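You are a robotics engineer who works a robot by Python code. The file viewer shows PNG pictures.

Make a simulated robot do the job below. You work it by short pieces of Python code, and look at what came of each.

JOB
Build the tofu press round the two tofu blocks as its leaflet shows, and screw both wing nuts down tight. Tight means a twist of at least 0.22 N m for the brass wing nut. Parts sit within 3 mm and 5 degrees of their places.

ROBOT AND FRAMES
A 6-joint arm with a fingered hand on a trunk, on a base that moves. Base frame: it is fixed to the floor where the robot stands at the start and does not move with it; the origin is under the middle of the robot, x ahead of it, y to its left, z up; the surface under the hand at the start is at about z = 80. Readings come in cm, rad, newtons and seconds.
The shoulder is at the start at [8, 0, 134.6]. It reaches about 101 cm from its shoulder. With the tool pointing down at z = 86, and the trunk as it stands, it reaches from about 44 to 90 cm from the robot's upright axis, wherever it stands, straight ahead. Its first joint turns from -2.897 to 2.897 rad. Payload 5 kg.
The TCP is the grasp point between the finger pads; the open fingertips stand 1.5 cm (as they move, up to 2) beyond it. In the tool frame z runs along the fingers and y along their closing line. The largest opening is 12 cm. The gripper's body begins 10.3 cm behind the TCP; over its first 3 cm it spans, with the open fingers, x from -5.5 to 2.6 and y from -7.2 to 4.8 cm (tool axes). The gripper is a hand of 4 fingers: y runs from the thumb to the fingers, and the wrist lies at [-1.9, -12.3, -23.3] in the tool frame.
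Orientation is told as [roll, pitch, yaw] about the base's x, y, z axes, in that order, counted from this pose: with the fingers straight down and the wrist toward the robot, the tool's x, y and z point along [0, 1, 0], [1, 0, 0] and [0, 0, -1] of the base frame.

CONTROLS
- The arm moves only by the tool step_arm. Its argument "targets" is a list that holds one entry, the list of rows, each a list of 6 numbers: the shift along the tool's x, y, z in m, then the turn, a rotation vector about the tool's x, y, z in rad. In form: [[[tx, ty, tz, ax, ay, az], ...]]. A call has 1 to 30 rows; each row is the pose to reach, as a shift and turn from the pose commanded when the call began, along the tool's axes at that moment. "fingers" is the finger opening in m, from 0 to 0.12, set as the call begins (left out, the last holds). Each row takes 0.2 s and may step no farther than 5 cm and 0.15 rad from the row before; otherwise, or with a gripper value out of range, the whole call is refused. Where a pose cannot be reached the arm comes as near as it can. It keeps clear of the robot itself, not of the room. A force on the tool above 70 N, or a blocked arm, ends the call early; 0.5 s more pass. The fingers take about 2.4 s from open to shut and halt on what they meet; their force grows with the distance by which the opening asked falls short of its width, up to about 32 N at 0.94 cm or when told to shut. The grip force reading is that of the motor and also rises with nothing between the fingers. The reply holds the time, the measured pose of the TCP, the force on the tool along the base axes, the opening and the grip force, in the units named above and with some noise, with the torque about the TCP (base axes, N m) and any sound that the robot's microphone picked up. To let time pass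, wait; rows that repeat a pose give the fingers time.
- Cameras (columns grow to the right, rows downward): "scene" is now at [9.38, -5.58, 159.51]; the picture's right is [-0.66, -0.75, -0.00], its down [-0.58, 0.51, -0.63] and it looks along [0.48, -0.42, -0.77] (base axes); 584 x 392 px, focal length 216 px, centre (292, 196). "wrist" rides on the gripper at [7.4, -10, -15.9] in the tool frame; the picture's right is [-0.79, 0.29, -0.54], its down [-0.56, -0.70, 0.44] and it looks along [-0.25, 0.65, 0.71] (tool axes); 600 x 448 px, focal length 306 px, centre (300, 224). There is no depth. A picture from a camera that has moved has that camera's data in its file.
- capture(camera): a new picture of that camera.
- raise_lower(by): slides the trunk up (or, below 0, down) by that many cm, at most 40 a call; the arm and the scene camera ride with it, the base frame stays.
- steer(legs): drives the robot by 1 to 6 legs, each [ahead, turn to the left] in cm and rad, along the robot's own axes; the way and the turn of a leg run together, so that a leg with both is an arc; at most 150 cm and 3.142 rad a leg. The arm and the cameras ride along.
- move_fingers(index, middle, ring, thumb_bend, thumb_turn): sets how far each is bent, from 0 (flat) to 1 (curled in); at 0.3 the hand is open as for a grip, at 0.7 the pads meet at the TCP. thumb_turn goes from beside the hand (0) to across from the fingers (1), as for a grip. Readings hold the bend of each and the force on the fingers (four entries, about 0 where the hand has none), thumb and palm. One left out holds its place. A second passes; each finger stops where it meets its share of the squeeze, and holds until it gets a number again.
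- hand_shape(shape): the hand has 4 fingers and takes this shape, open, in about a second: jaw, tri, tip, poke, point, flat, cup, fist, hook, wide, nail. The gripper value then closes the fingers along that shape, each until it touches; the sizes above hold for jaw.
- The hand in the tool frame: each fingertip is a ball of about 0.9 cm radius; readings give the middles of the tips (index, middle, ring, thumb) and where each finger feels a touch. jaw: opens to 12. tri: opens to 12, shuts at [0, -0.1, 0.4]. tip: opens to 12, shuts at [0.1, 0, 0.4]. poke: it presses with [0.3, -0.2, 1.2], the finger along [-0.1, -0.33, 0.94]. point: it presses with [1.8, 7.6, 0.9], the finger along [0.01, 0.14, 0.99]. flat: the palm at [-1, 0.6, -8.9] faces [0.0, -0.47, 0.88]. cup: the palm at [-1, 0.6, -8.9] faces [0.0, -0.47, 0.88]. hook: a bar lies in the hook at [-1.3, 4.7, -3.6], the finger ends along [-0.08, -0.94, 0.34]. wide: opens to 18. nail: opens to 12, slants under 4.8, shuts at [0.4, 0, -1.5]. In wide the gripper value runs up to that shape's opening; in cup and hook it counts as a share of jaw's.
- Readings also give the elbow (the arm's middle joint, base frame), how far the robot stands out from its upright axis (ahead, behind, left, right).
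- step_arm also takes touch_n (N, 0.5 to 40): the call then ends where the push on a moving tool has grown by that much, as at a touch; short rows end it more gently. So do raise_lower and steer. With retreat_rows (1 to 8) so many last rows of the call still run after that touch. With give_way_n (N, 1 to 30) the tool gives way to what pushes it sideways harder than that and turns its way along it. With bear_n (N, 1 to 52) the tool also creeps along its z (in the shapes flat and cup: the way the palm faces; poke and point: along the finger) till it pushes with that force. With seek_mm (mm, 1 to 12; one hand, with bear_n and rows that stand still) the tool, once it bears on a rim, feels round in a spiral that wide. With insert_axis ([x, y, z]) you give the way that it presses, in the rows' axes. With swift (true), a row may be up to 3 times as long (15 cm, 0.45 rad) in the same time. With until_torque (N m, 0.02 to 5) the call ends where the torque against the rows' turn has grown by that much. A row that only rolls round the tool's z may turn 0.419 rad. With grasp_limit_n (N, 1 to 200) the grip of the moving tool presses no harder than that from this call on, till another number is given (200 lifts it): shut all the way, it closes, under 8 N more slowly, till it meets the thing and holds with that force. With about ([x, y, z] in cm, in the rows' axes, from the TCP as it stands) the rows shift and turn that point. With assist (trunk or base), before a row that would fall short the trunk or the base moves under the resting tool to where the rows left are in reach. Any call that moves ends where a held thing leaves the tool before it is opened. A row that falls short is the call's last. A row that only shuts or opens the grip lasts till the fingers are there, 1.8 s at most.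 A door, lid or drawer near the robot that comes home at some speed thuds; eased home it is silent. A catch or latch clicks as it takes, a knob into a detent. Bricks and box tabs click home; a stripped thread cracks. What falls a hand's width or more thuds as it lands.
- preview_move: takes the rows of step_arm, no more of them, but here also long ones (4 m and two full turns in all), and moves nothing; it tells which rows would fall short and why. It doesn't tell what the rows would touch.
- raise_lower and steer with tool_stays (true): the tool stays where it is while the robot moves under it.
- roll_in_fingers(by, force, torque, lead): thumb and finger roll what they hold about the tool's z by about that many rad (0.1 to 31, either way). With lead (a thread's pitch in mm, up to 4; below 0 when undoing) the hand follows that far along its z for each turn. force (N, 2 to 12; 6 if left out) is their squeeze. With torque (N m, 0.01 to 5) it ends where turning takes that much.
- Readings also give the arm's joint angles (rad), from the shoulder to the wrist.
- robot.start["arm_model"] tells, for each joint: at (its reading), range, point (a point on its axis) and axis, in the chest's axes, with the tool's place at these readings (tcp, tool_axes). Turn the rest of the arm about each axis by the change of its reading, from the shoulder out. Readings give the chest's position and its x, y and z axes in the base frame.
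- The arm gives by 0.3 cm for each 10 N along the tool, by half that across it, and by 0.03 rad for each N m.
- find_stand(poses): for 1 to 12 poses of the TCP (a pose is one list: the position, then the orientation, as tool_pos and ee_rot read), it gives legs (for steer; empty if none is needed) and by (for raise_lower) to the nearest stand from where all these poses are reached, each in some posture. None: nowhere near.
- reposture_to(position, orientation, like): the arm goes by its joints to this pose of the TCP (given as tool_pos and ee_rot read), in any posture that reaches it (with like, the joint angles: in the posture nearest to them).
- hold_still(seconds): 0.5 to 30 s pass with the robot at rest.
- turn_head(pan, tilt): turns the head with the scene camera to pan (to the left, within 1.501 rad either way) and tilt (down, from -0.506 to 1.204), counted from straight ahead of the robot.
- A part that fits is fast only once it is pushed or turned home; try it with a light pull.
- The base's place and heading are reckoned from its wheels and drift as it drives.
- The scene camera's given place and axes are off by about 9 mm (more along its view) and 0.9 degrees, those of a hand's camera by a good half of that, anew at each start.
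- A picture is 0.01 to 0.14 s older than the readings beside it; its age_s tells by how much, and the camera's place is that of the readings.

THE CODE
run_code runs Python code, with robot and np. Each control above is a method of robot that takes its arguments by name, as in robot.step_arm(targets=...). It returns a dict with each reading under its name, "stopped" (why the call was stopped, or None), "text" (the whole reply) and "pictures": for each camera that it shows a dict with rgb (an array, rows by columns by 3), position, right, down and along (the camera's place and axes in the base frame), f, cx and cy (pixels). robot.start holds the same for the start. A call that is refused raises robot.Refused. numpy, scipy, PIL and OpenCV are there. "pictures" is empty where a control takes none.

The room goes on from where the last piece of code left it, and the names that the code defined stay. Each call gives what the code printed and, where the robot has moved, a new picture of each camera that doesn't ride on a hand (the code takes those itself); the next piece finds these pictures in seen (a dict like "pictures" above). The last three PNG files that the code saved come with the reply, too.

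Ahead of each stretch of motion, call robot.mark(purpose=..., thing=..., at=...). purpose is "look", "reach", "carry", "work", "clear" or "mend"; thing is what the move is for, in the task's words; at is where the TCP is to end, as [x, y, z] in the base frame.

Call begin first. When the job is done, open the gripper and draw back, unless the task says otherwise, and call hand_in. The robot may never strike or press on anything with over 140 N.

Request:
begin()

```text
The code runs in /workdir/runs/start0.
t: 0.0
tool_pos: [12.27, -70.44, 102.52]
ee_rot: [0.001, 0.001, 0.0]
contact_force: [0.3, -1.0, 0.0]
moment: [-0.01, 0.05, 0.01]
gripper_width: 11.96
finger_force: 0.1
shape: jaw
bend: [0.3, 0.3, 0.3, 0.3, 0.97]
finger forces: [0.0, 0.0, 0.0, 0.0, 0.1, 0.0]
fingertips: [[0.78, 6.81, 0.38], [-1.47, 6.88, 0.49], [-3.52, 6.88, -0.06], [0.03, -6.91, 0.21]]
joint angles: [1.682, 1.159, 0.0, 0.644, 0.665, -1.822, -1.517]
elbow: [3.93, -38.68, 121.58]
trunk travel left (down, up): [-62.5, 21.5]
robot x, y, heading: [0.17, 0.05, 0.005]
stands out: [29.6, 29.6, 33.8, 76.5]
chest position: [0.16, 0.1, 134.59]
chest axes: [[1.0, 0.0, 0.0], [0.0, 1.0, 0.0003], [0.0, -0.0003, 1.0]]
head pan, tilt: [-0.716, 0.885]
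at 0 s; pictures: scene
```

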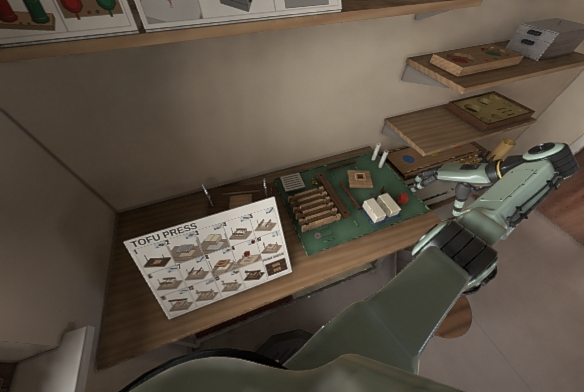

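```python
import numpy as np, cv2
from PIL import Image
s=robot.start
for k,v in s.items():
    if k not in ('pictures',): print(k, ':', v)
print(s['pictures'].keys())
def save(p,name,crop=None,sc=1):
    im=p['rgb'] if isinstance(p,dict) else p
    if crop: im=im[crop[1]:crop[3],crop[0]:crop[2]]
    if sc!=1: im=cv2.resize(im,None,fx=sc,fy=sc,interpolation=cv2.INTER_CUBIC)
    Image.fromarray(im).save(name)
p=s['pictures']['scene']
print({k:v for k,v in p.items() if k!='rgb'})
save(p,'a.png',(110,180,310,330),6)
save(p,'b.png',(265,130,445,270),6)
w=robot.capture(camera='wrist')
print(w.keys())
print(w['text'])
w=w['pictures']['wrist']
print({k:v for k,v in w.items() if k!='rgb'})
save(w,'c.png',None,2)
```

```text
stopped : None
text : t: 0.0
tool_pos: [12.27, -70.44, 102.52]
ee_rot: [0.001, 0.001, 0.0]
contact_force: [0.3, -1.0, 0.0]
moment: [-0.01, 0.05, 0.01]
gripper_width: 11.96
finger_force: 0.1
shape: jaw
bend: [0.3, 0.3, 0.3, 0.3, 0.97]
finger forces: [0.0, 0.0, 0.0, 0.0, 0.1, 0.0]
fingertips: [[0.78, 6.81, 0.38], [-1.47, 6.88, 0.49], [-3.52, 6.88, -0.06], [0.03, -6.91, 0.21]]
joint angles: [1.682, 1.159, 0.0, 0.644, 0.665, -1.822, -1.517]
elbow: [3.93, -38.68, 121.58]
trunk travel left (down, up): [-62.5, 21.5]
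robot x, y, heading: [0.17, 0.05, 0.005]
stands out: [29.6, 29.6, 33.8, 76.5]
chest position: [0.16, 0.1, 134.59]
chest axes: [[1.0, 0.0, 0.0], [0.0, 1.0, 0.0003], [0.0, -0.0003, 1.0]]
head pan, tilt: [-0.716, 0.885]
t : 0.0
tool_pos : [12.27, -70.44, 102.52]
ee_rot : [0.001, 0.001, 0.0]
contact_force : [0.3, -1.0, 0.0]
moment : [-0.01, 0.05, 0.01]
gripper_width : 11.96
finger_force : 0.1
shape : jaw
bend : [0.3, 0.3, 0.3, 0.3, 0.97]
finger forces : [0.0, 0.0, 0.0, 0.0, 0.1, 0.0]
fingertips : [[0.78, 6.81, 0.38], [-1.47, 6.88, 0.49], [-3.52, 6.88, -0.06], [0.03, -6.91, 0.21]]
joint angles : [1.682, 1.159, 0.0, 0.644, 0.665, -1.822, -1.517]
elbow : [3.93, -38.68, 121.58]
trunk travel left (down, up) : [-62.5, 21.5]
robot x, y, heading : [0.17, 0.05, 0.005]
stands out : [29.6, 29.6, 33.8, 76.5]
chest position : [0.16, 0.1, 134.59]
chest axes : [[1.0, 0.0, 0.0], [0.0, 1.0, 0.0003], [0.0, -0.0003, 1.0]]
head pan, tilt : [-0.716, 0.885]
arm_model : {'at': [1.68267, 1.15907, 0.0, 0.64438, 0.66567, -1.823, -1.51721], 'range': [[-2.86234, 2.86234], [-1.15192, 2.16421], [0.0, 0.0], [0.03491, 2.56563], [-2.86234, 2.86234], [-2.00713, 2.00713], [-3.00197, 3.00197]], 'point': [[8.0, 0.04, 10.51], [8.0, 0.04, 0.01], [6.75, -11.09, -4.88], [3.66, -38.58, -12.73], [2.38, -49.99, -13.99], [-0.13, -72.33, -8.65], [4.08, -72.33, -14.24]], 'axis': [[0.0, -0.0003, -1.0], [-0.9938, 0.1116, -0.0001], [0.0, 0.0, 0.0], [-0.9938, 0.1116, -0.0001], [-0.1086, -0.9669, 0.2308], [-0.7975, -0.0539, -0.6009], [0.6018, -0.0002, -0.7987]], 'slides': [False, False, False, False, False, False, False], 'tcp': [12.16, -70.4, -31.95], 'tool_axes': [[-0.0001, 1.0, -0.0004], [1.0, 0.0001, -0.0001], [-0.0001, -0.0004, -1.0]]}
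dict_keys(['scene', 'wrist'])
{'position': array([  9.38,  -5.58, 159.51]), 'right': array([-6.560e-01, -7.547e-01, -2.000e-04]), 'down': array([-0.5839,  0.5077, -0.6334]), 'along': array([ 0.4781, -0.4154, -0.7738]), 'f': 216.4, 'cx': 292.0, 'cy': 196.0, 'age_s': 0.043}
dict_keys(['stopped', 'text', 'taken', 'pictures'])
taken
{'position': array([  2.13, -63.09, 118.33]), 'right': array([ 0.287 , -0.7899,  0.5419]), 'down': array([-0.7   , -0.5592, -0.4443]), 'along': array([ 0.6539, -0.2519, -0.7134]), 'f': 305.8, 'cx': 300.0, 'cy': 224.0, 'age_s': 0.025}
at 0 s; pictures: a.png, b.png, c.png
```

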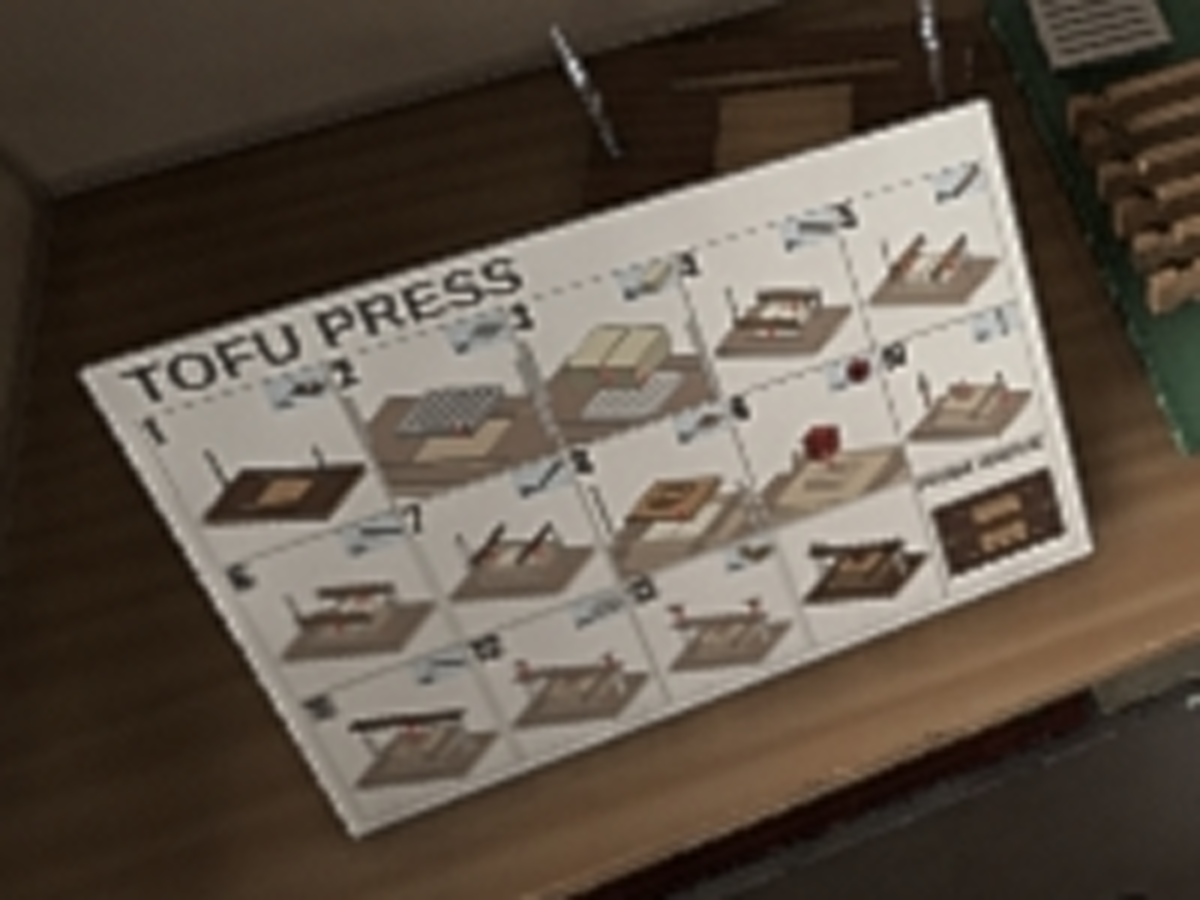

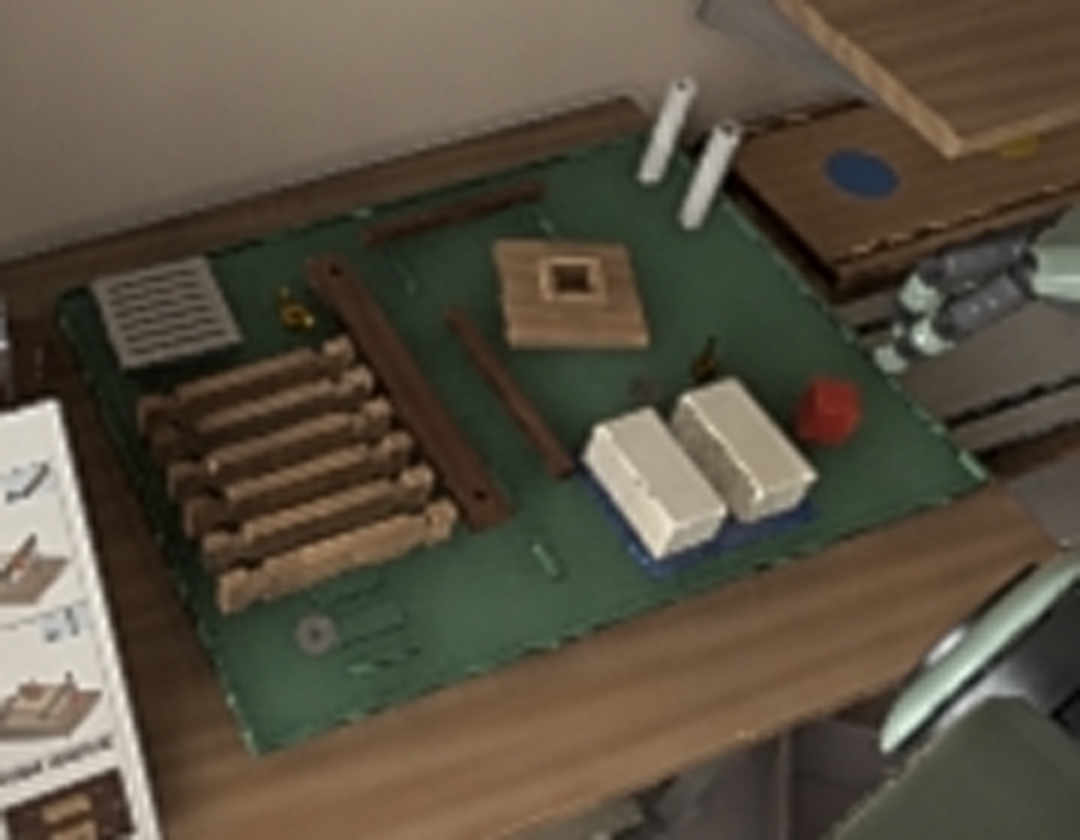

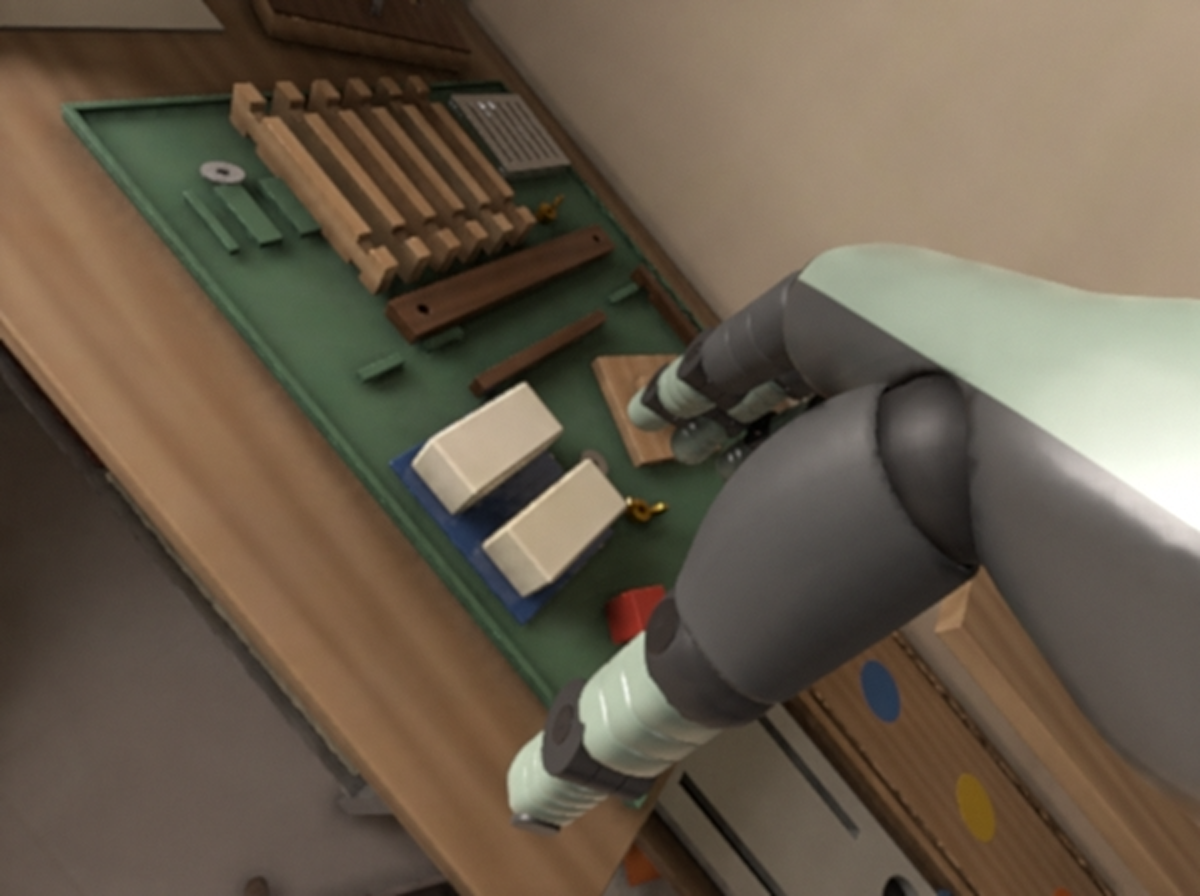

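```python
def cap(cam,n=1):
    ims=[]
    for i in range(n):
        p=robot.capture(camera=cam)['pictures'][cam]
        ims.append(p['rgb'].astype(np.float32))
    p=dict(p); p['rgbf']=np.mean(ims,0); p['rgb']=np.clip(p['rgbf']+.5,0,255).astype(np.uint8)
    return p
def ray(p,u,v):
    d=np.array(p['along'])+np.array(p['right'])*(u-p['cx'])/p['f']+np.array(p['down'])*(v-p['cy'])/p['f']
    return d/np.linalg.norm(d)
def onz(p,u,v,z):
    d=ray(p,u,v); o=np.array(p['position']); return o+d*(z-o[2])/d[2]
def proj(p,X):
    X=np.asarray(X,float)-np.array(p['position'])
    z=X@np.array(p['along'])
    return np.stack([p['cx']+p['f']*(X@np.array(p['right']))/z, p['cy']+p['f']*(X@np.array(p['down']))/z],-1)
def tri(obs):
    A=np.zeros((3,3));b=np.zeros(3)
    for p,u,v in obs:
        d=ray(p,u,v);M=np.eye(3)-np.outer(d,d);A+=M;b+=M@np.array(p['position'])
    X=np.linalg.solve(A,b)
    return X,[np.round(proj(p,X)-[u,v],1) for p,u,v in obs]
def ortho(p,z,x0,x1,y0,y1,sc=10,grid=5,name=None,gain=1):
    # picture: up=+x, left=+y
    H=int((x1-x0)*sc);W=int((y1-y0)*sc)
    xs=x1-(np.arange(H)+.5)/sc; ys=y1-(np.arange(W)+.5)/sc
    X=np.stack(np.broadcast_arrays(xs[:,None],ys[None,:],z),-1)
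    uv=(proj(p,X)-.5).astype(np.float32)
    im=cv2.remap(p['rgb'],uv[...,0],uv[...,1],cv2.INTER_CUBIC)
    im=np.clip(im.astype(float)*gain,0,255).astype(np.uint8)
    if grid:
        for x in np.arange(np.ceil(x0/grid)*grid,x1,grid):
            r=int((x1-x)*sc); cv2.line(im,(0,r),(12,r),(255,255,0),1); cv2.putText(im,'%g'%x,(14,r+4),0,.4,(255,255,0),1)
            for y in np.arange(np.ceil(y0/grid)*grid,y1,grid):
                cv2.drawMarker(im,(int((y1-y)*sc),r),(0,255,255),cv2.MARKER_CROSS,5,1)
        for y in np.arange(np.ceil(y0/grid)*grid,y1,grid):
            c=int((y1-y)*sc); cv2.line(im,(c,0),(c,12),(255,255,0),1); cv2.putText(im,'%g'%y,(c-10,24),0,.4,(255,255,0),1)
    if name: Image.fromarray(im).save(name)
    return im
S0=cap('scene',12); W0=cap('wrist',6)
ortho(S0,80,0,90,-90,50,9,10,'a.png',1.4)
ortho(W0,80,10,80,-85,-15,14,10,'b.png',1.2)
save(S0,'c.png',(110,180,310,330),6)
print(tri([(S0,265+255/6,130+752/6),(W0,66/2,104/2)]))
print(tri([(S0,265+317/6,130+633/6),(W0,223/2,172/2)]))
print(tri([(S0,265+480/6,130+494/6),(W0,424/2,309/2)]))
print(tri([(S0,265+335/6,130+271/6),(W0,596/2,237/2)]))
```

```text
(array([ 32.56942863, -33.30091914,  81.35498549]), [array([-0.6, -2.3]), array([-7.7,  2.2])])
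(array([ 35.52450626, -42.00807716,  81.88548063]), [array([-0.3, -1.5]), array([-4.3,  1.6])])
(array([ 35.1557933 , -58.21359895,  83.07472232]), [array([-0.1, -0.9]), array([-2.5,  1.1])])
(array([ 57.40624645, -66.29000526,  83.22968776]), [array([ 0.1, -0.5]), array([-1.1,  0.4])])
at 0 s; pictures: a.png, b.png, c.png
```

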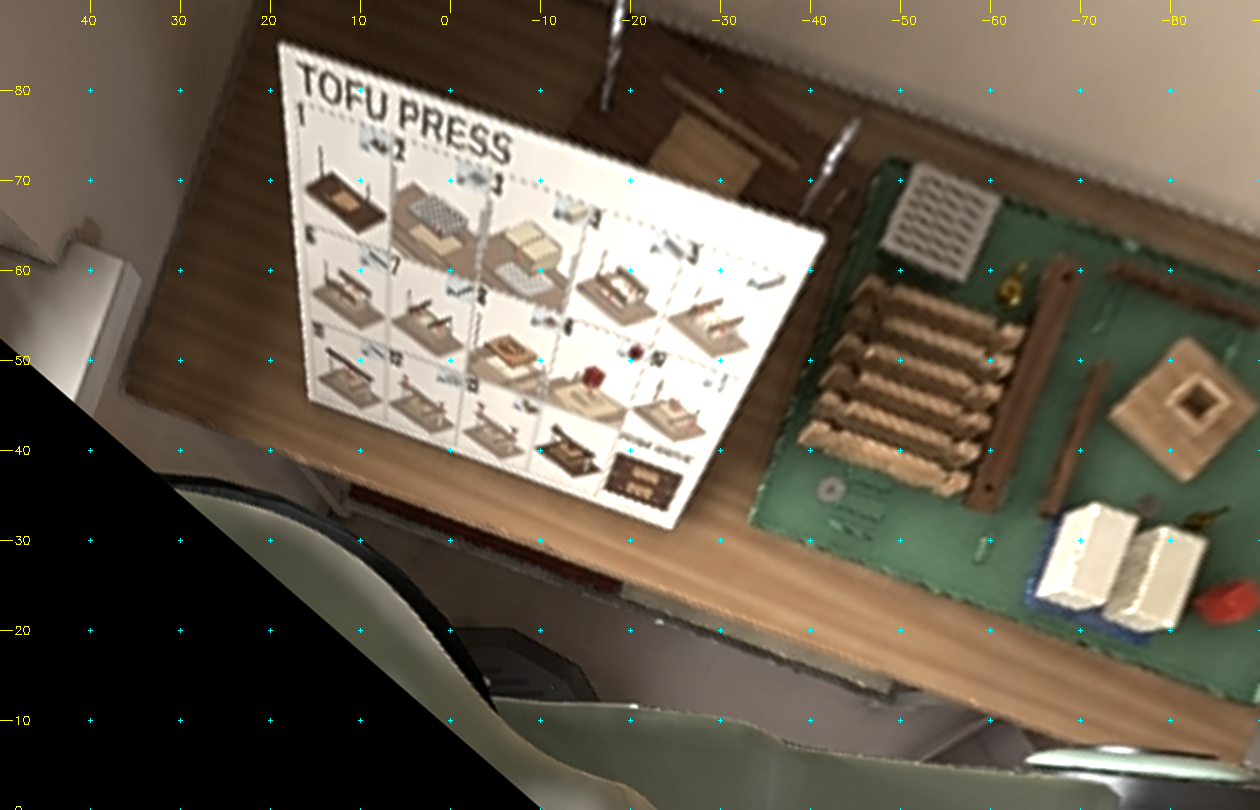

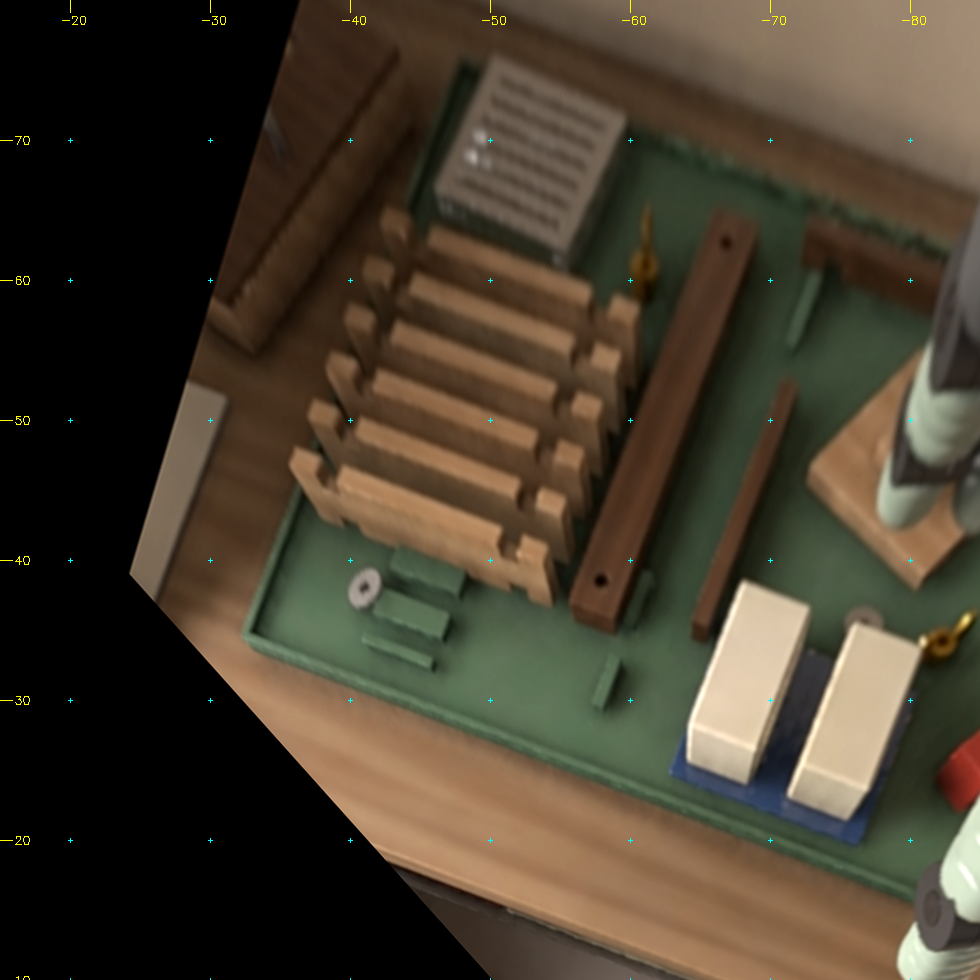

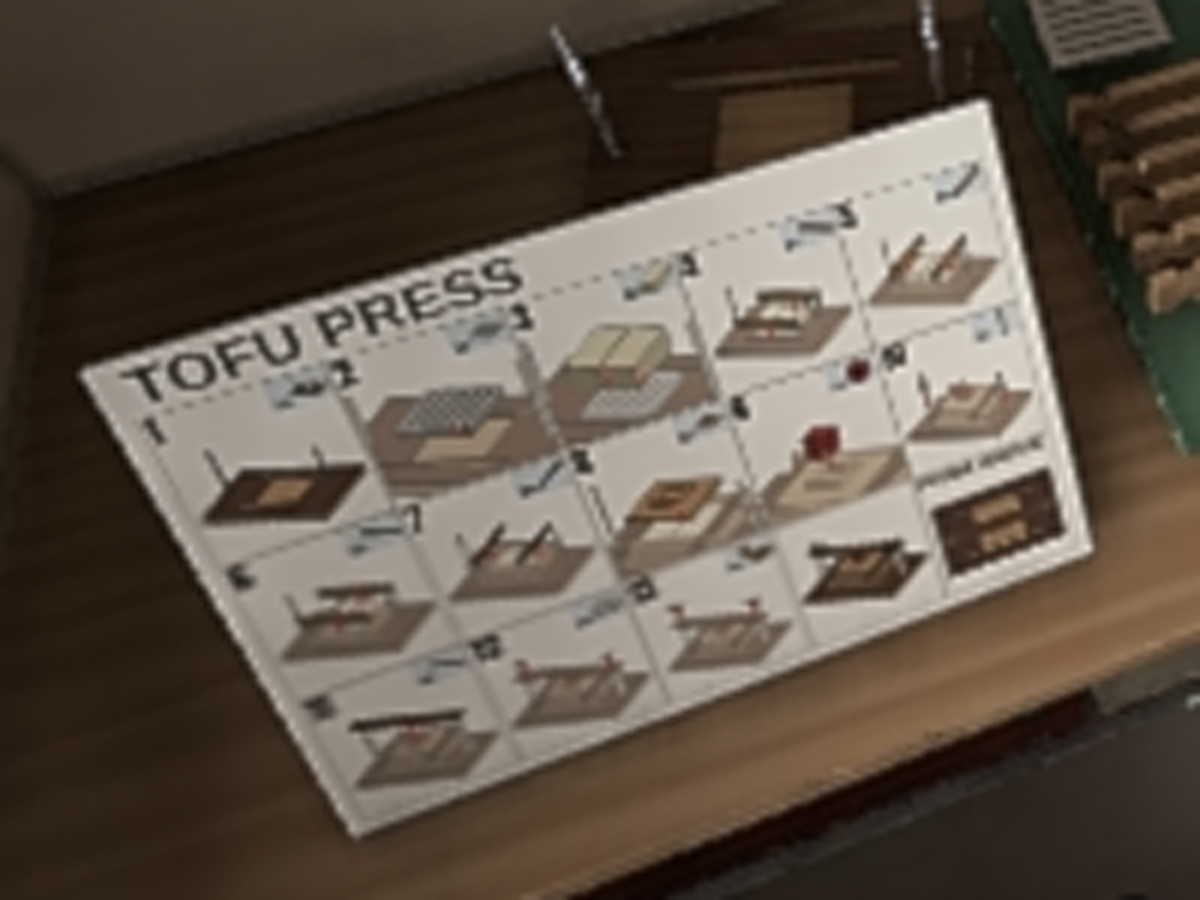

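```python
from scipy.optimize import least_squares
from scipy.spatial.transform import Rotation as Rot
px=np.array([[110+80/6,180+370/6],[110+988/6,180+98/6],[110+1094/6,180+550/6],[110+355/6,180+838/6]])
def leaf(q):
    x,y,yaw,tilt,w,h=q
    u=np.array([np.cos(yaw),np.sin(yaw),0]);v=np.array([-np.sin(yaw),np.cos(yaw),0]);up=u*np.cos(tilt)+np.array([0,0,np.sin(tilt)])
    c=np.array([x,y,80.5])
    return np.array([c+v*w/2+up*h,c-v*w/2+up*h,c-v*w/2,c+v*w/2])
r=least_squares(lambda q:(proj(S0,leaf(q))-px).ravel(),[38,-4,-.3,.8,42,30]);print(r.x,r.fun);print(leaf(r.x))
LEAF=leaf(r.x)
def rect(p,C,sc=28):
    w=np.linalg.norm(C[1]-C[0]);h=np.linalg.norm(C[3]-C[0])
    a=(np.arange(int(w*sc))+.5)/(w*sc);b=(np.arange(int(h*sc))+.5)/(h*sc)
    X=C[0]+a[None,:,None]*(C[1]-C[0])+b[:,None,None]*(C[3]-C[0])
    uv=(proj(p,X)-.5).astype(np.float32)
    return cv2.remap(p['rgb'],uv[...,0],uv[...,1],cv2.INTER_LANCZOS4)
Image.fromarray(rect(S0,LEAF)).save('a.png')
save(np.clip(S0['rgbf']*1.5,0,255).astype(np.uint8),'b.png',None,2.5)
save(np.clip(S0['rgbf']*2.5,0,255).astype(np.uint8),'c.png',(180,160,300,230),10)
print([m for m in dir(robot) if not m.startswith('_')])
```

```text
[38.20620409 -4.50802923 -0.34091173  1.06318521 42.49777755 30.57626794] [ 0.008083   -0.05073364  0.10336709  0.02505241 -0.13987477 -0.06336713
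  0.00623832  0.09091088]
[[ 59.31818967  10.54864969 107.22085179]
 [ 45.10920669 -29.5033902  107.22085179]
 [ 31.1017126  -24.53404918  80.5       ]
 [ 45.31069558  15.51799072  80.5       ]]
['Refused', 'start']
at 0 s; pictures: a.png, b.png, c.png
```

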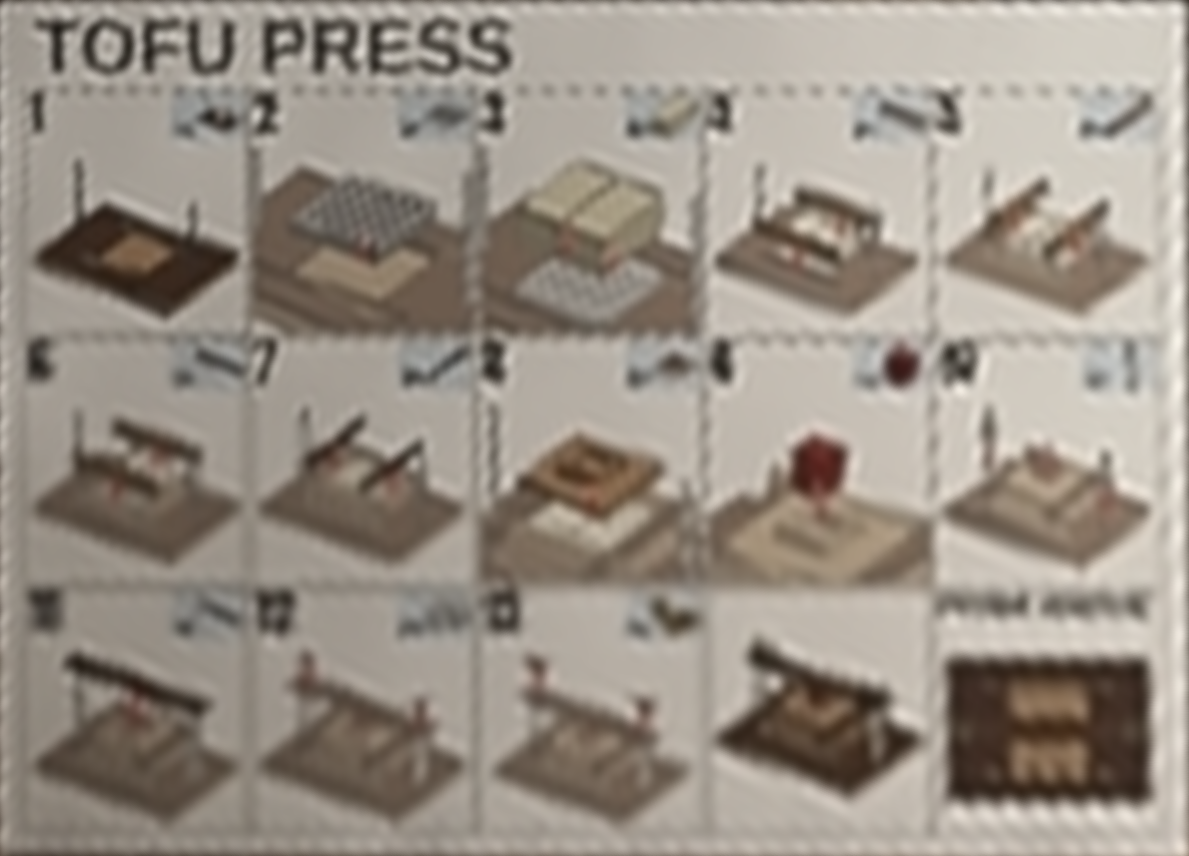

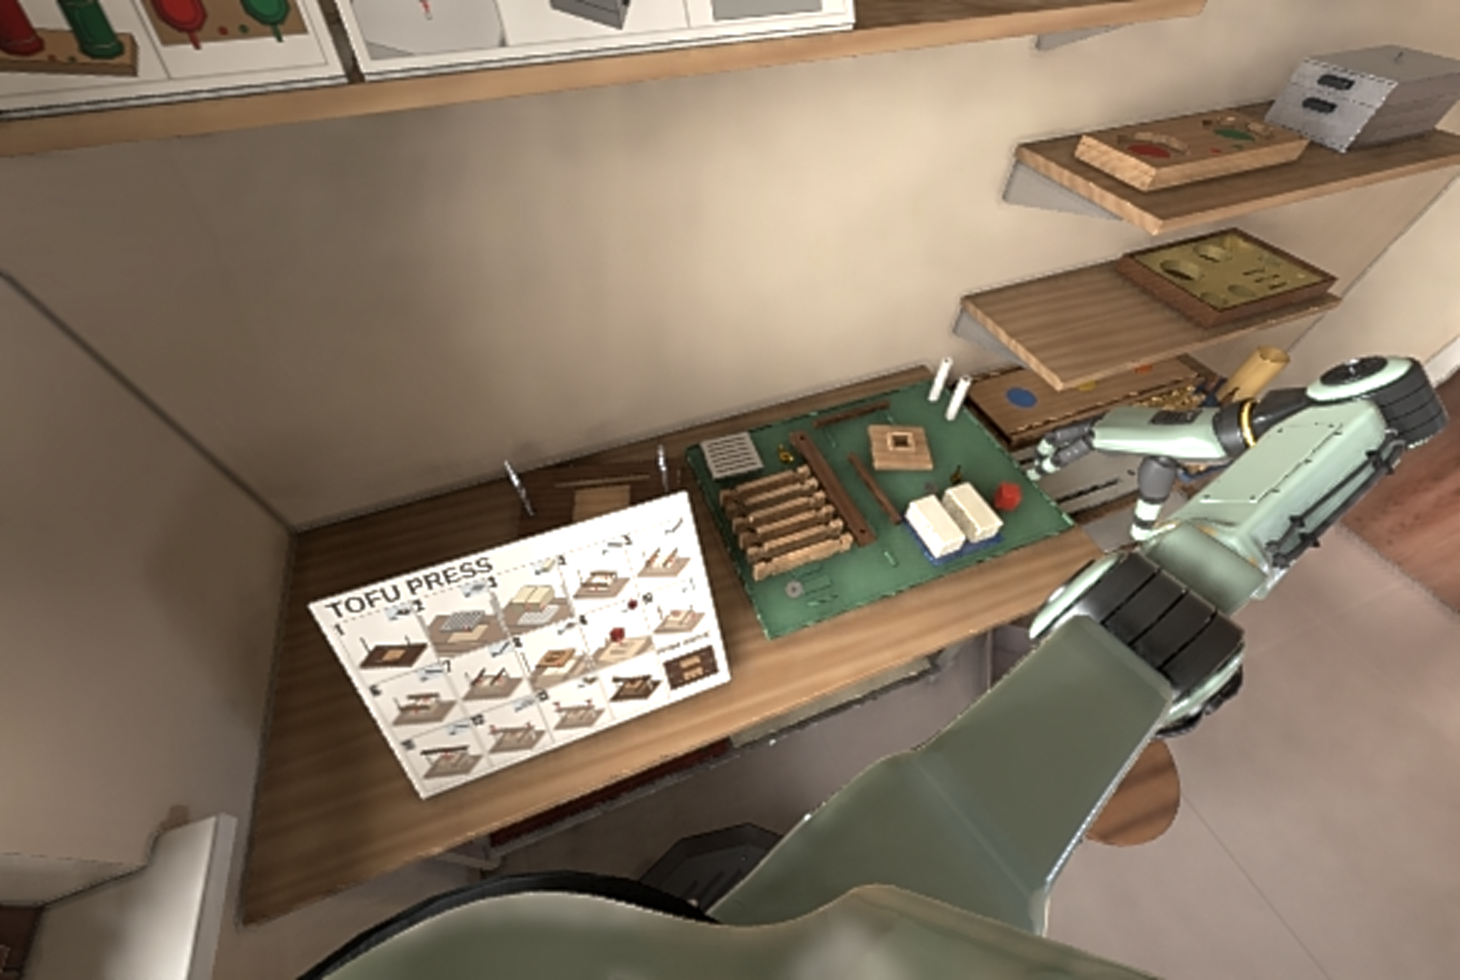

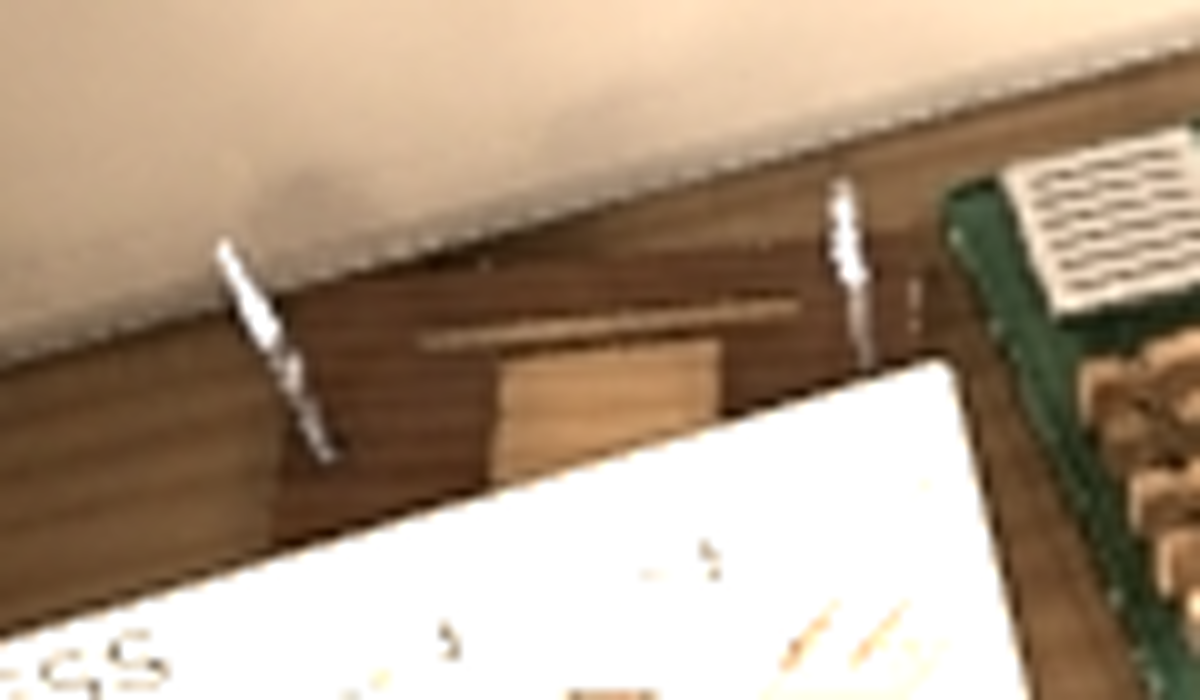

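```python
robot.mark(purpose='look',thing='free floor beside the desk',at=[12.3,-70.4,102.5])
r=robot.turn_head(pan=-1.45,tilt=1.1)
print(r['text'])
S1=cap('scene',4)
save(np.clip(S1['rgbf']*1.5,0,255).astype(np.uint8),'a.png',None,2.2)
ortho(S1,0,-100,80,-180,60,4,20,'b.png',1.5)
```

```text
t: 1.5
tool_pos: [12.26, -70.44, 102.52]
ee_rot: [0.001, 0.001, 0.0]
contact_force: [0.4, -0.2, -0.9]
moment: [0.03, 0.0, -0.03]
gripper_width: 11.96
finger_force: 0.1
shape: jaw
bend: [0.3, 0.3, 0.3, 0.3, 0.97]
finger forces: [0.0, 0.1, 0.0, 0.0, 0.1, 0.0]
fingertips: [[0.78, 6.81, 0.38], [-1.47, 6.88, 0.49], [-3.52, 6.88, -0.06], [0.03, -6.91, 0.21]]
joint angles: [1.682, 1.159, 0.0, 0.644, 0.665, -1.822, -1.517]
elbow: [3.93, -38.68, 121.58]
trunk travel left (down, up): [-62.5, 21.5]
robot x, y, heading: [0.17, 0.05, 0.005]
stands out: [29.6, 29.6, 33.8, 76.5]
chest position: [0.16, 0.1, 134.59]
chest axes: [[1.0, 0.0, 0.0], [0.0, 1.0, 0.0003], [0.0, -0.0003, 1.0]]
head pan, tilt: [-1.45, 1.1]
at 1 s; pictures: scene, a.png, b.png
```

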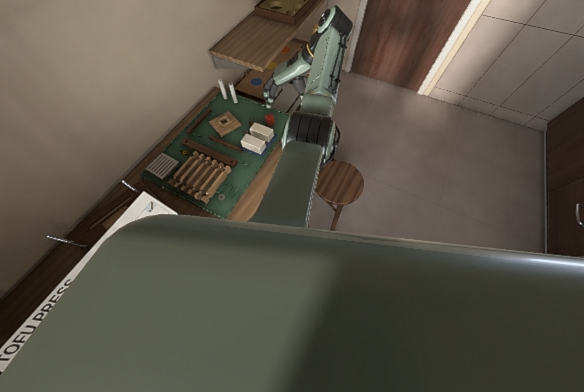

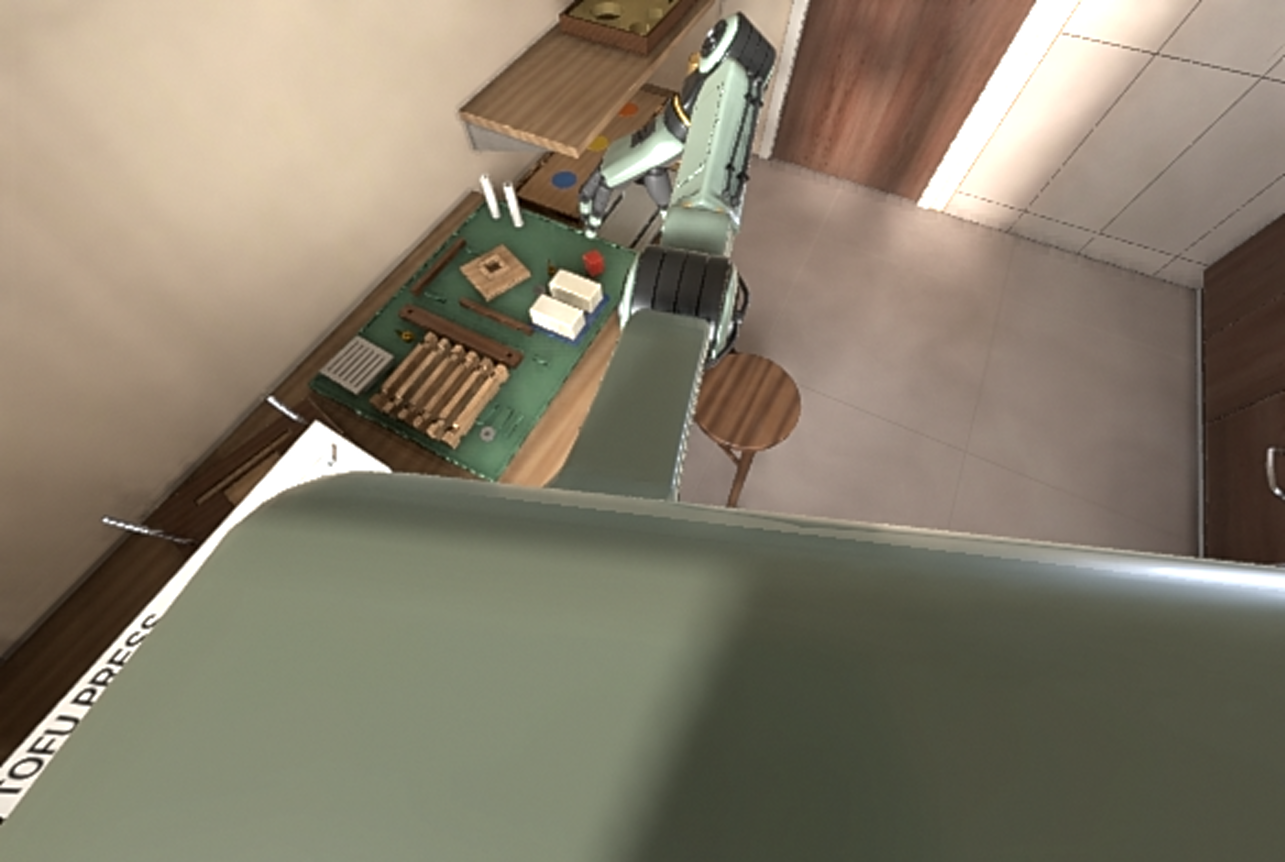

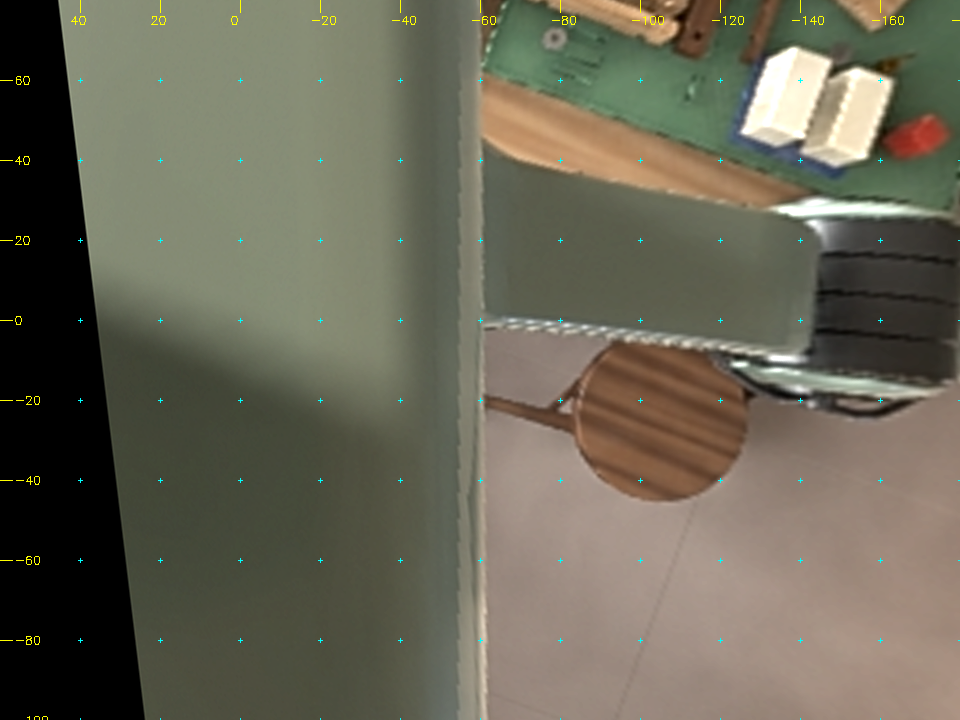

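```python
AM=robot.start['arm_model']
JP=np.array(AM['point'],float);JA=np.array(AM['axis'],float);Q0=np.array(AM['at']);QR=np.array(AM['range'])
R0=np.array([[0,1,0],[1,0,0],[0,0,-1.]]).T
T0=np.array(AM['tcp']);RT0=np.array(AM['tool_axes']).T
def rv(v): return Rot.from_rotvec(v).as_matrix()
def fk(q,full=False):
    R=np.eye(3);t=np.zeros(3);pts=[];axs=[]
    for i in range(7):
        pts.append(R@JP[i]+t);axs.append(R@JA[i])
        if i==2: continue
        a=JA[i]/np.linalg.norm(JA[i]);Ri=rv(a*(q[i]-Q0[i]))
        t=R@(JP[i]-Ri@JP[i])+t;R=R@Ri
    if full: return R@T0+t,R@RT0,np.array(pts),np.array(axs)
    return R@T0+t,R@RT0
IDX=[0,1,3,4,5,6]
def ik(P,R,q0,it=60):
    q=np.array(q0,float)
    for k in range(it):
        p,Rr,pts,axs=fk(q,True)
        e=np.r_[(P-p)/30,Rot.from_matrix(R@Rr.T).as_rotvec()]
        if np.abs(e).max()<2e-4: return q,True
        J=np.array([np.r_[np.cross(axs[i],p-pts[i])/30,axs[i]] for i in IDX]).T
        dq=J.T@np.linalg.solve(J@J.T+1e-3*np.eye(6),e)
        m=np.abs(dq).max()
        if m>.4: dq*=.4/m
        q[IDX]+=dq;q=np.clip(q,QR[:,0],QR[:,1])
    return q,False
def Rz(a): return rv([0,0,a])
def Rtool(yaw,pitch=0,roll=0): return Rot.from_euler('xyz',[roll,pitch,yaw]).as_matrix()@R0
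def tochest(P,R,st):  # st=(x,y,heading,z)
    Z=Rz(st[2]);return Z.T@(np.array(P,float)-[st[0],st[1],st[3]]),Z.T@R
def allik(P,R,st,n=24):
    Pc,Rc=tochest(P,R,st);out=[];rng=np.random.default_rng(0)
    for k in range(n):
        q0=Q0.copy() if k==0 else rng.uniform(QR[:,0],QR[:,1])
        q,ok=ik(Pc,Rc,q0)
        if ok and all(np.abs(q-o).max()>.05 for o in out): out.append(q)
    return out
np.set_printoptions(precision=2,suppress=True,linewidth=150)
q=np.zeros(7);p,R,pts,axs=fk(q,True);print(p,R,pts,axs,sep='\n')
def sp(x,y): return 265+x/6,130+y/6
for n,(x,y),z in [('sl1',(651,180),81),('sl2',(692,224),81),('lid',(571,278),83),('red',(830,400),84),('strip a',(370,235),82),('strip b',(540,190),82),('grid',(166,310),82),('nut1',(296,315),81.5),('nut2',(706,365),81.5),('wash2',(642,385),81),('tofu1',(655,465),85),('tofu2',(745,432),85),('tray',(645,135),81),('tray',(985,478),81),('desk',(630,97),80),('desk',(1062,548),80)]:
    print(n,onz(S0,*sp(x,y),z))
for n,(x,y),z in [('rodL',(330,460),82),('rodR',(872,375),82)]: print(n,onz(S0,180+x/10,160+y/10,z))
print('shelf corner',tri([(S0,1058/2.5,388/2.5),(S1,578/2.2,155/2.2)]), tri([(S0,963/2.5,298/2.5),(S1,461/2.2,110/2.2)]))
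for z in (45,55,65): print('stool',z,onz(S1,747/2.2,402/2.2,z),onz(S1,801/2.2,402/2.2,z),onz(S1,747/2.2,450/2.2,z))
```

```text
[   3.79    1.95 -100.7 ]
[[-0.   0.8 -0.6]
 [ 1.  -0.  -0. ]
 [-0.  -0.6 -0.8]]
[[  8.     0.04  10.51]
 [  8.     0.04   0.01]
 [  7.99   0.03 -12.21]
 [ 11.86   0.02 -40.7 ]
 [  7.99   0.02 -51.59]
 [  7.99   0.02 -74.69]
 [  7.99   0.02 -81.69]]
[[ 0. -0. -1.]
 [ 0. -1.  0.]
 [ 0.  0.  0.]
 [ 0. -1.  0.]
 [-0. -0. -1.]
 [ 0. -1.  0.]
 [-0. -0. -1.]]
sl1 [ 47.92 -97.67  81.  ]
sl2 [ 42.11 -95.55  81.  ]
lid [ 44.04 -80.27  83.  ]
red [ 22.89 -83.65  84.  ]
strip a [ 59.03 -72.38  82.  ]
strip b [ 53.09 -87.96  82.  ]
grid [ 63.9  -53.38  82.  ]
nut1 [ 56.85 -61.35  81.5 ]
nut2 [ 31.71 -82.04  81.5 ]
wash2 [ 33.95 -76.96  81.  ]
tofu1 [ 27.65 -67.86  85.  ]
tofu2 [ 25.14 -75.26  85.  ]
tray [  52.06 -102.5    81.  ]
tray [ 11.83 -88.7   81.  ]
desk [  57.   -107.41   80.  ]
desk [  5.16 -88.    80.  ]
rodL [ 76.04 -16.82  82.  ]
rodR [ 64.09 -37.99  82.  ]
shelf corner (array([ 26.28, -91.71, 101.47]), [array([ 0.3, -0.2]), array([-0. ,  0.4])]) (array([ 49.9 , -98.28, 104.34]), [array([ 0.2, -0.2]), array([0. , 0.3])])
stool 45 [-16.74 -76.28  45.  ] [-31.46 -78.05  45.  ] [-17.04 -61.71  45.  ]
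stool 55 [-14.92 -70.13  55.  ] [-28.33 -71.74  55.  ] [-15.19 -56.85  55.  ]
stool 65 [-13.1  -63.98  65.  ] [-25.2  -65.44  65.  ] [-13.34 -52.    65.  ]
at 1 s; pictures: none, as the robot has not moved
```

```python
def state(r):
    h=r['robot x, y, heading'];c=r['chest position'];ax=np.array(r['chest axes'])
    return np.array(r['joint angles']),np.array([c[0],c[1],np.arctan2(ax[0][1],ax[0][0]),c[2]])
def toworld(p,st): return (Rz(st[2])@np.asarray(p).T).T+[st[0],st[1],st[3]]
q,st=state(robot.start)
p,R,pts,axs=fk(q,True)
P=toworld(pts,st)
def drawsph(im,p,X,rad,sc,off,col):
    c=proj(p,X);d=X-p['position'];d/=np.linalg.norm(d)
    a=np.cross(d,[0.3,0.2,1]);a/=np.linalg.norm(a);b=np.cross(d,a)
    t=np.linspace(0,6.283,40)[:,None]
    uv=(proj(p,X+rad*(a*np.cos(t)+b*np.sin(t)))-off)*sc
    cv2.polylines(im,[uv.astype(np.int32)],True,col,1)
for S,name,cr in ((S0,'a.png',(330,110,584,392)),(S1,'b.png',(240,0,400,240))):
    sc=4
    im=cv2.resize(np.clip(S['rgbf']*1.5,0,255).astype(np.uint8)[cr[1]:cr[3],cr[0]:cr[2]],None,fx=sc,fy=sc,interpolation=cv2.INTER_CUBIC)
    for X,rad in [(P[2],5),((P[2]+P[3])/2,5),(P[3],6),(P[4],5),((P[4]+P[5])/2,5),(P[5],5),(P[6],4)]:
        drawsph(im,S,X,rad,sc,np.array(cr[:2]),(255,0,0))
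    Rw=Rz(st[2])@R;pw=toworld(p,st)
    for t in robot.start['fingertips']: drawsph(im,S,pw+Rw@np.array(t),.9,sc,np.array(cr[:2]),(0,255,255))
    drawsph(im,S,pw+Rw@np.array([7.4,-10,-15.9]),1.5,sc,np.array(cr[:2]),(255,255,0))
    Image.fromarray(im).save(name)
im=cv2.resize(W0['rgb'],None,fx=2,fy=2,interpolation=cv2.INTER_CUBIC)
for t in robot.start['fingertips']: drawsph(im,W0,np.array(robot.start['tool_pos'])+R0@np.array(t),.9,2,np.zeros(2),(0,255,255))
Image.fromarray(im).save('c.png')
```

```text
at 1 s; pictures: a.png, b.png, c.png
```

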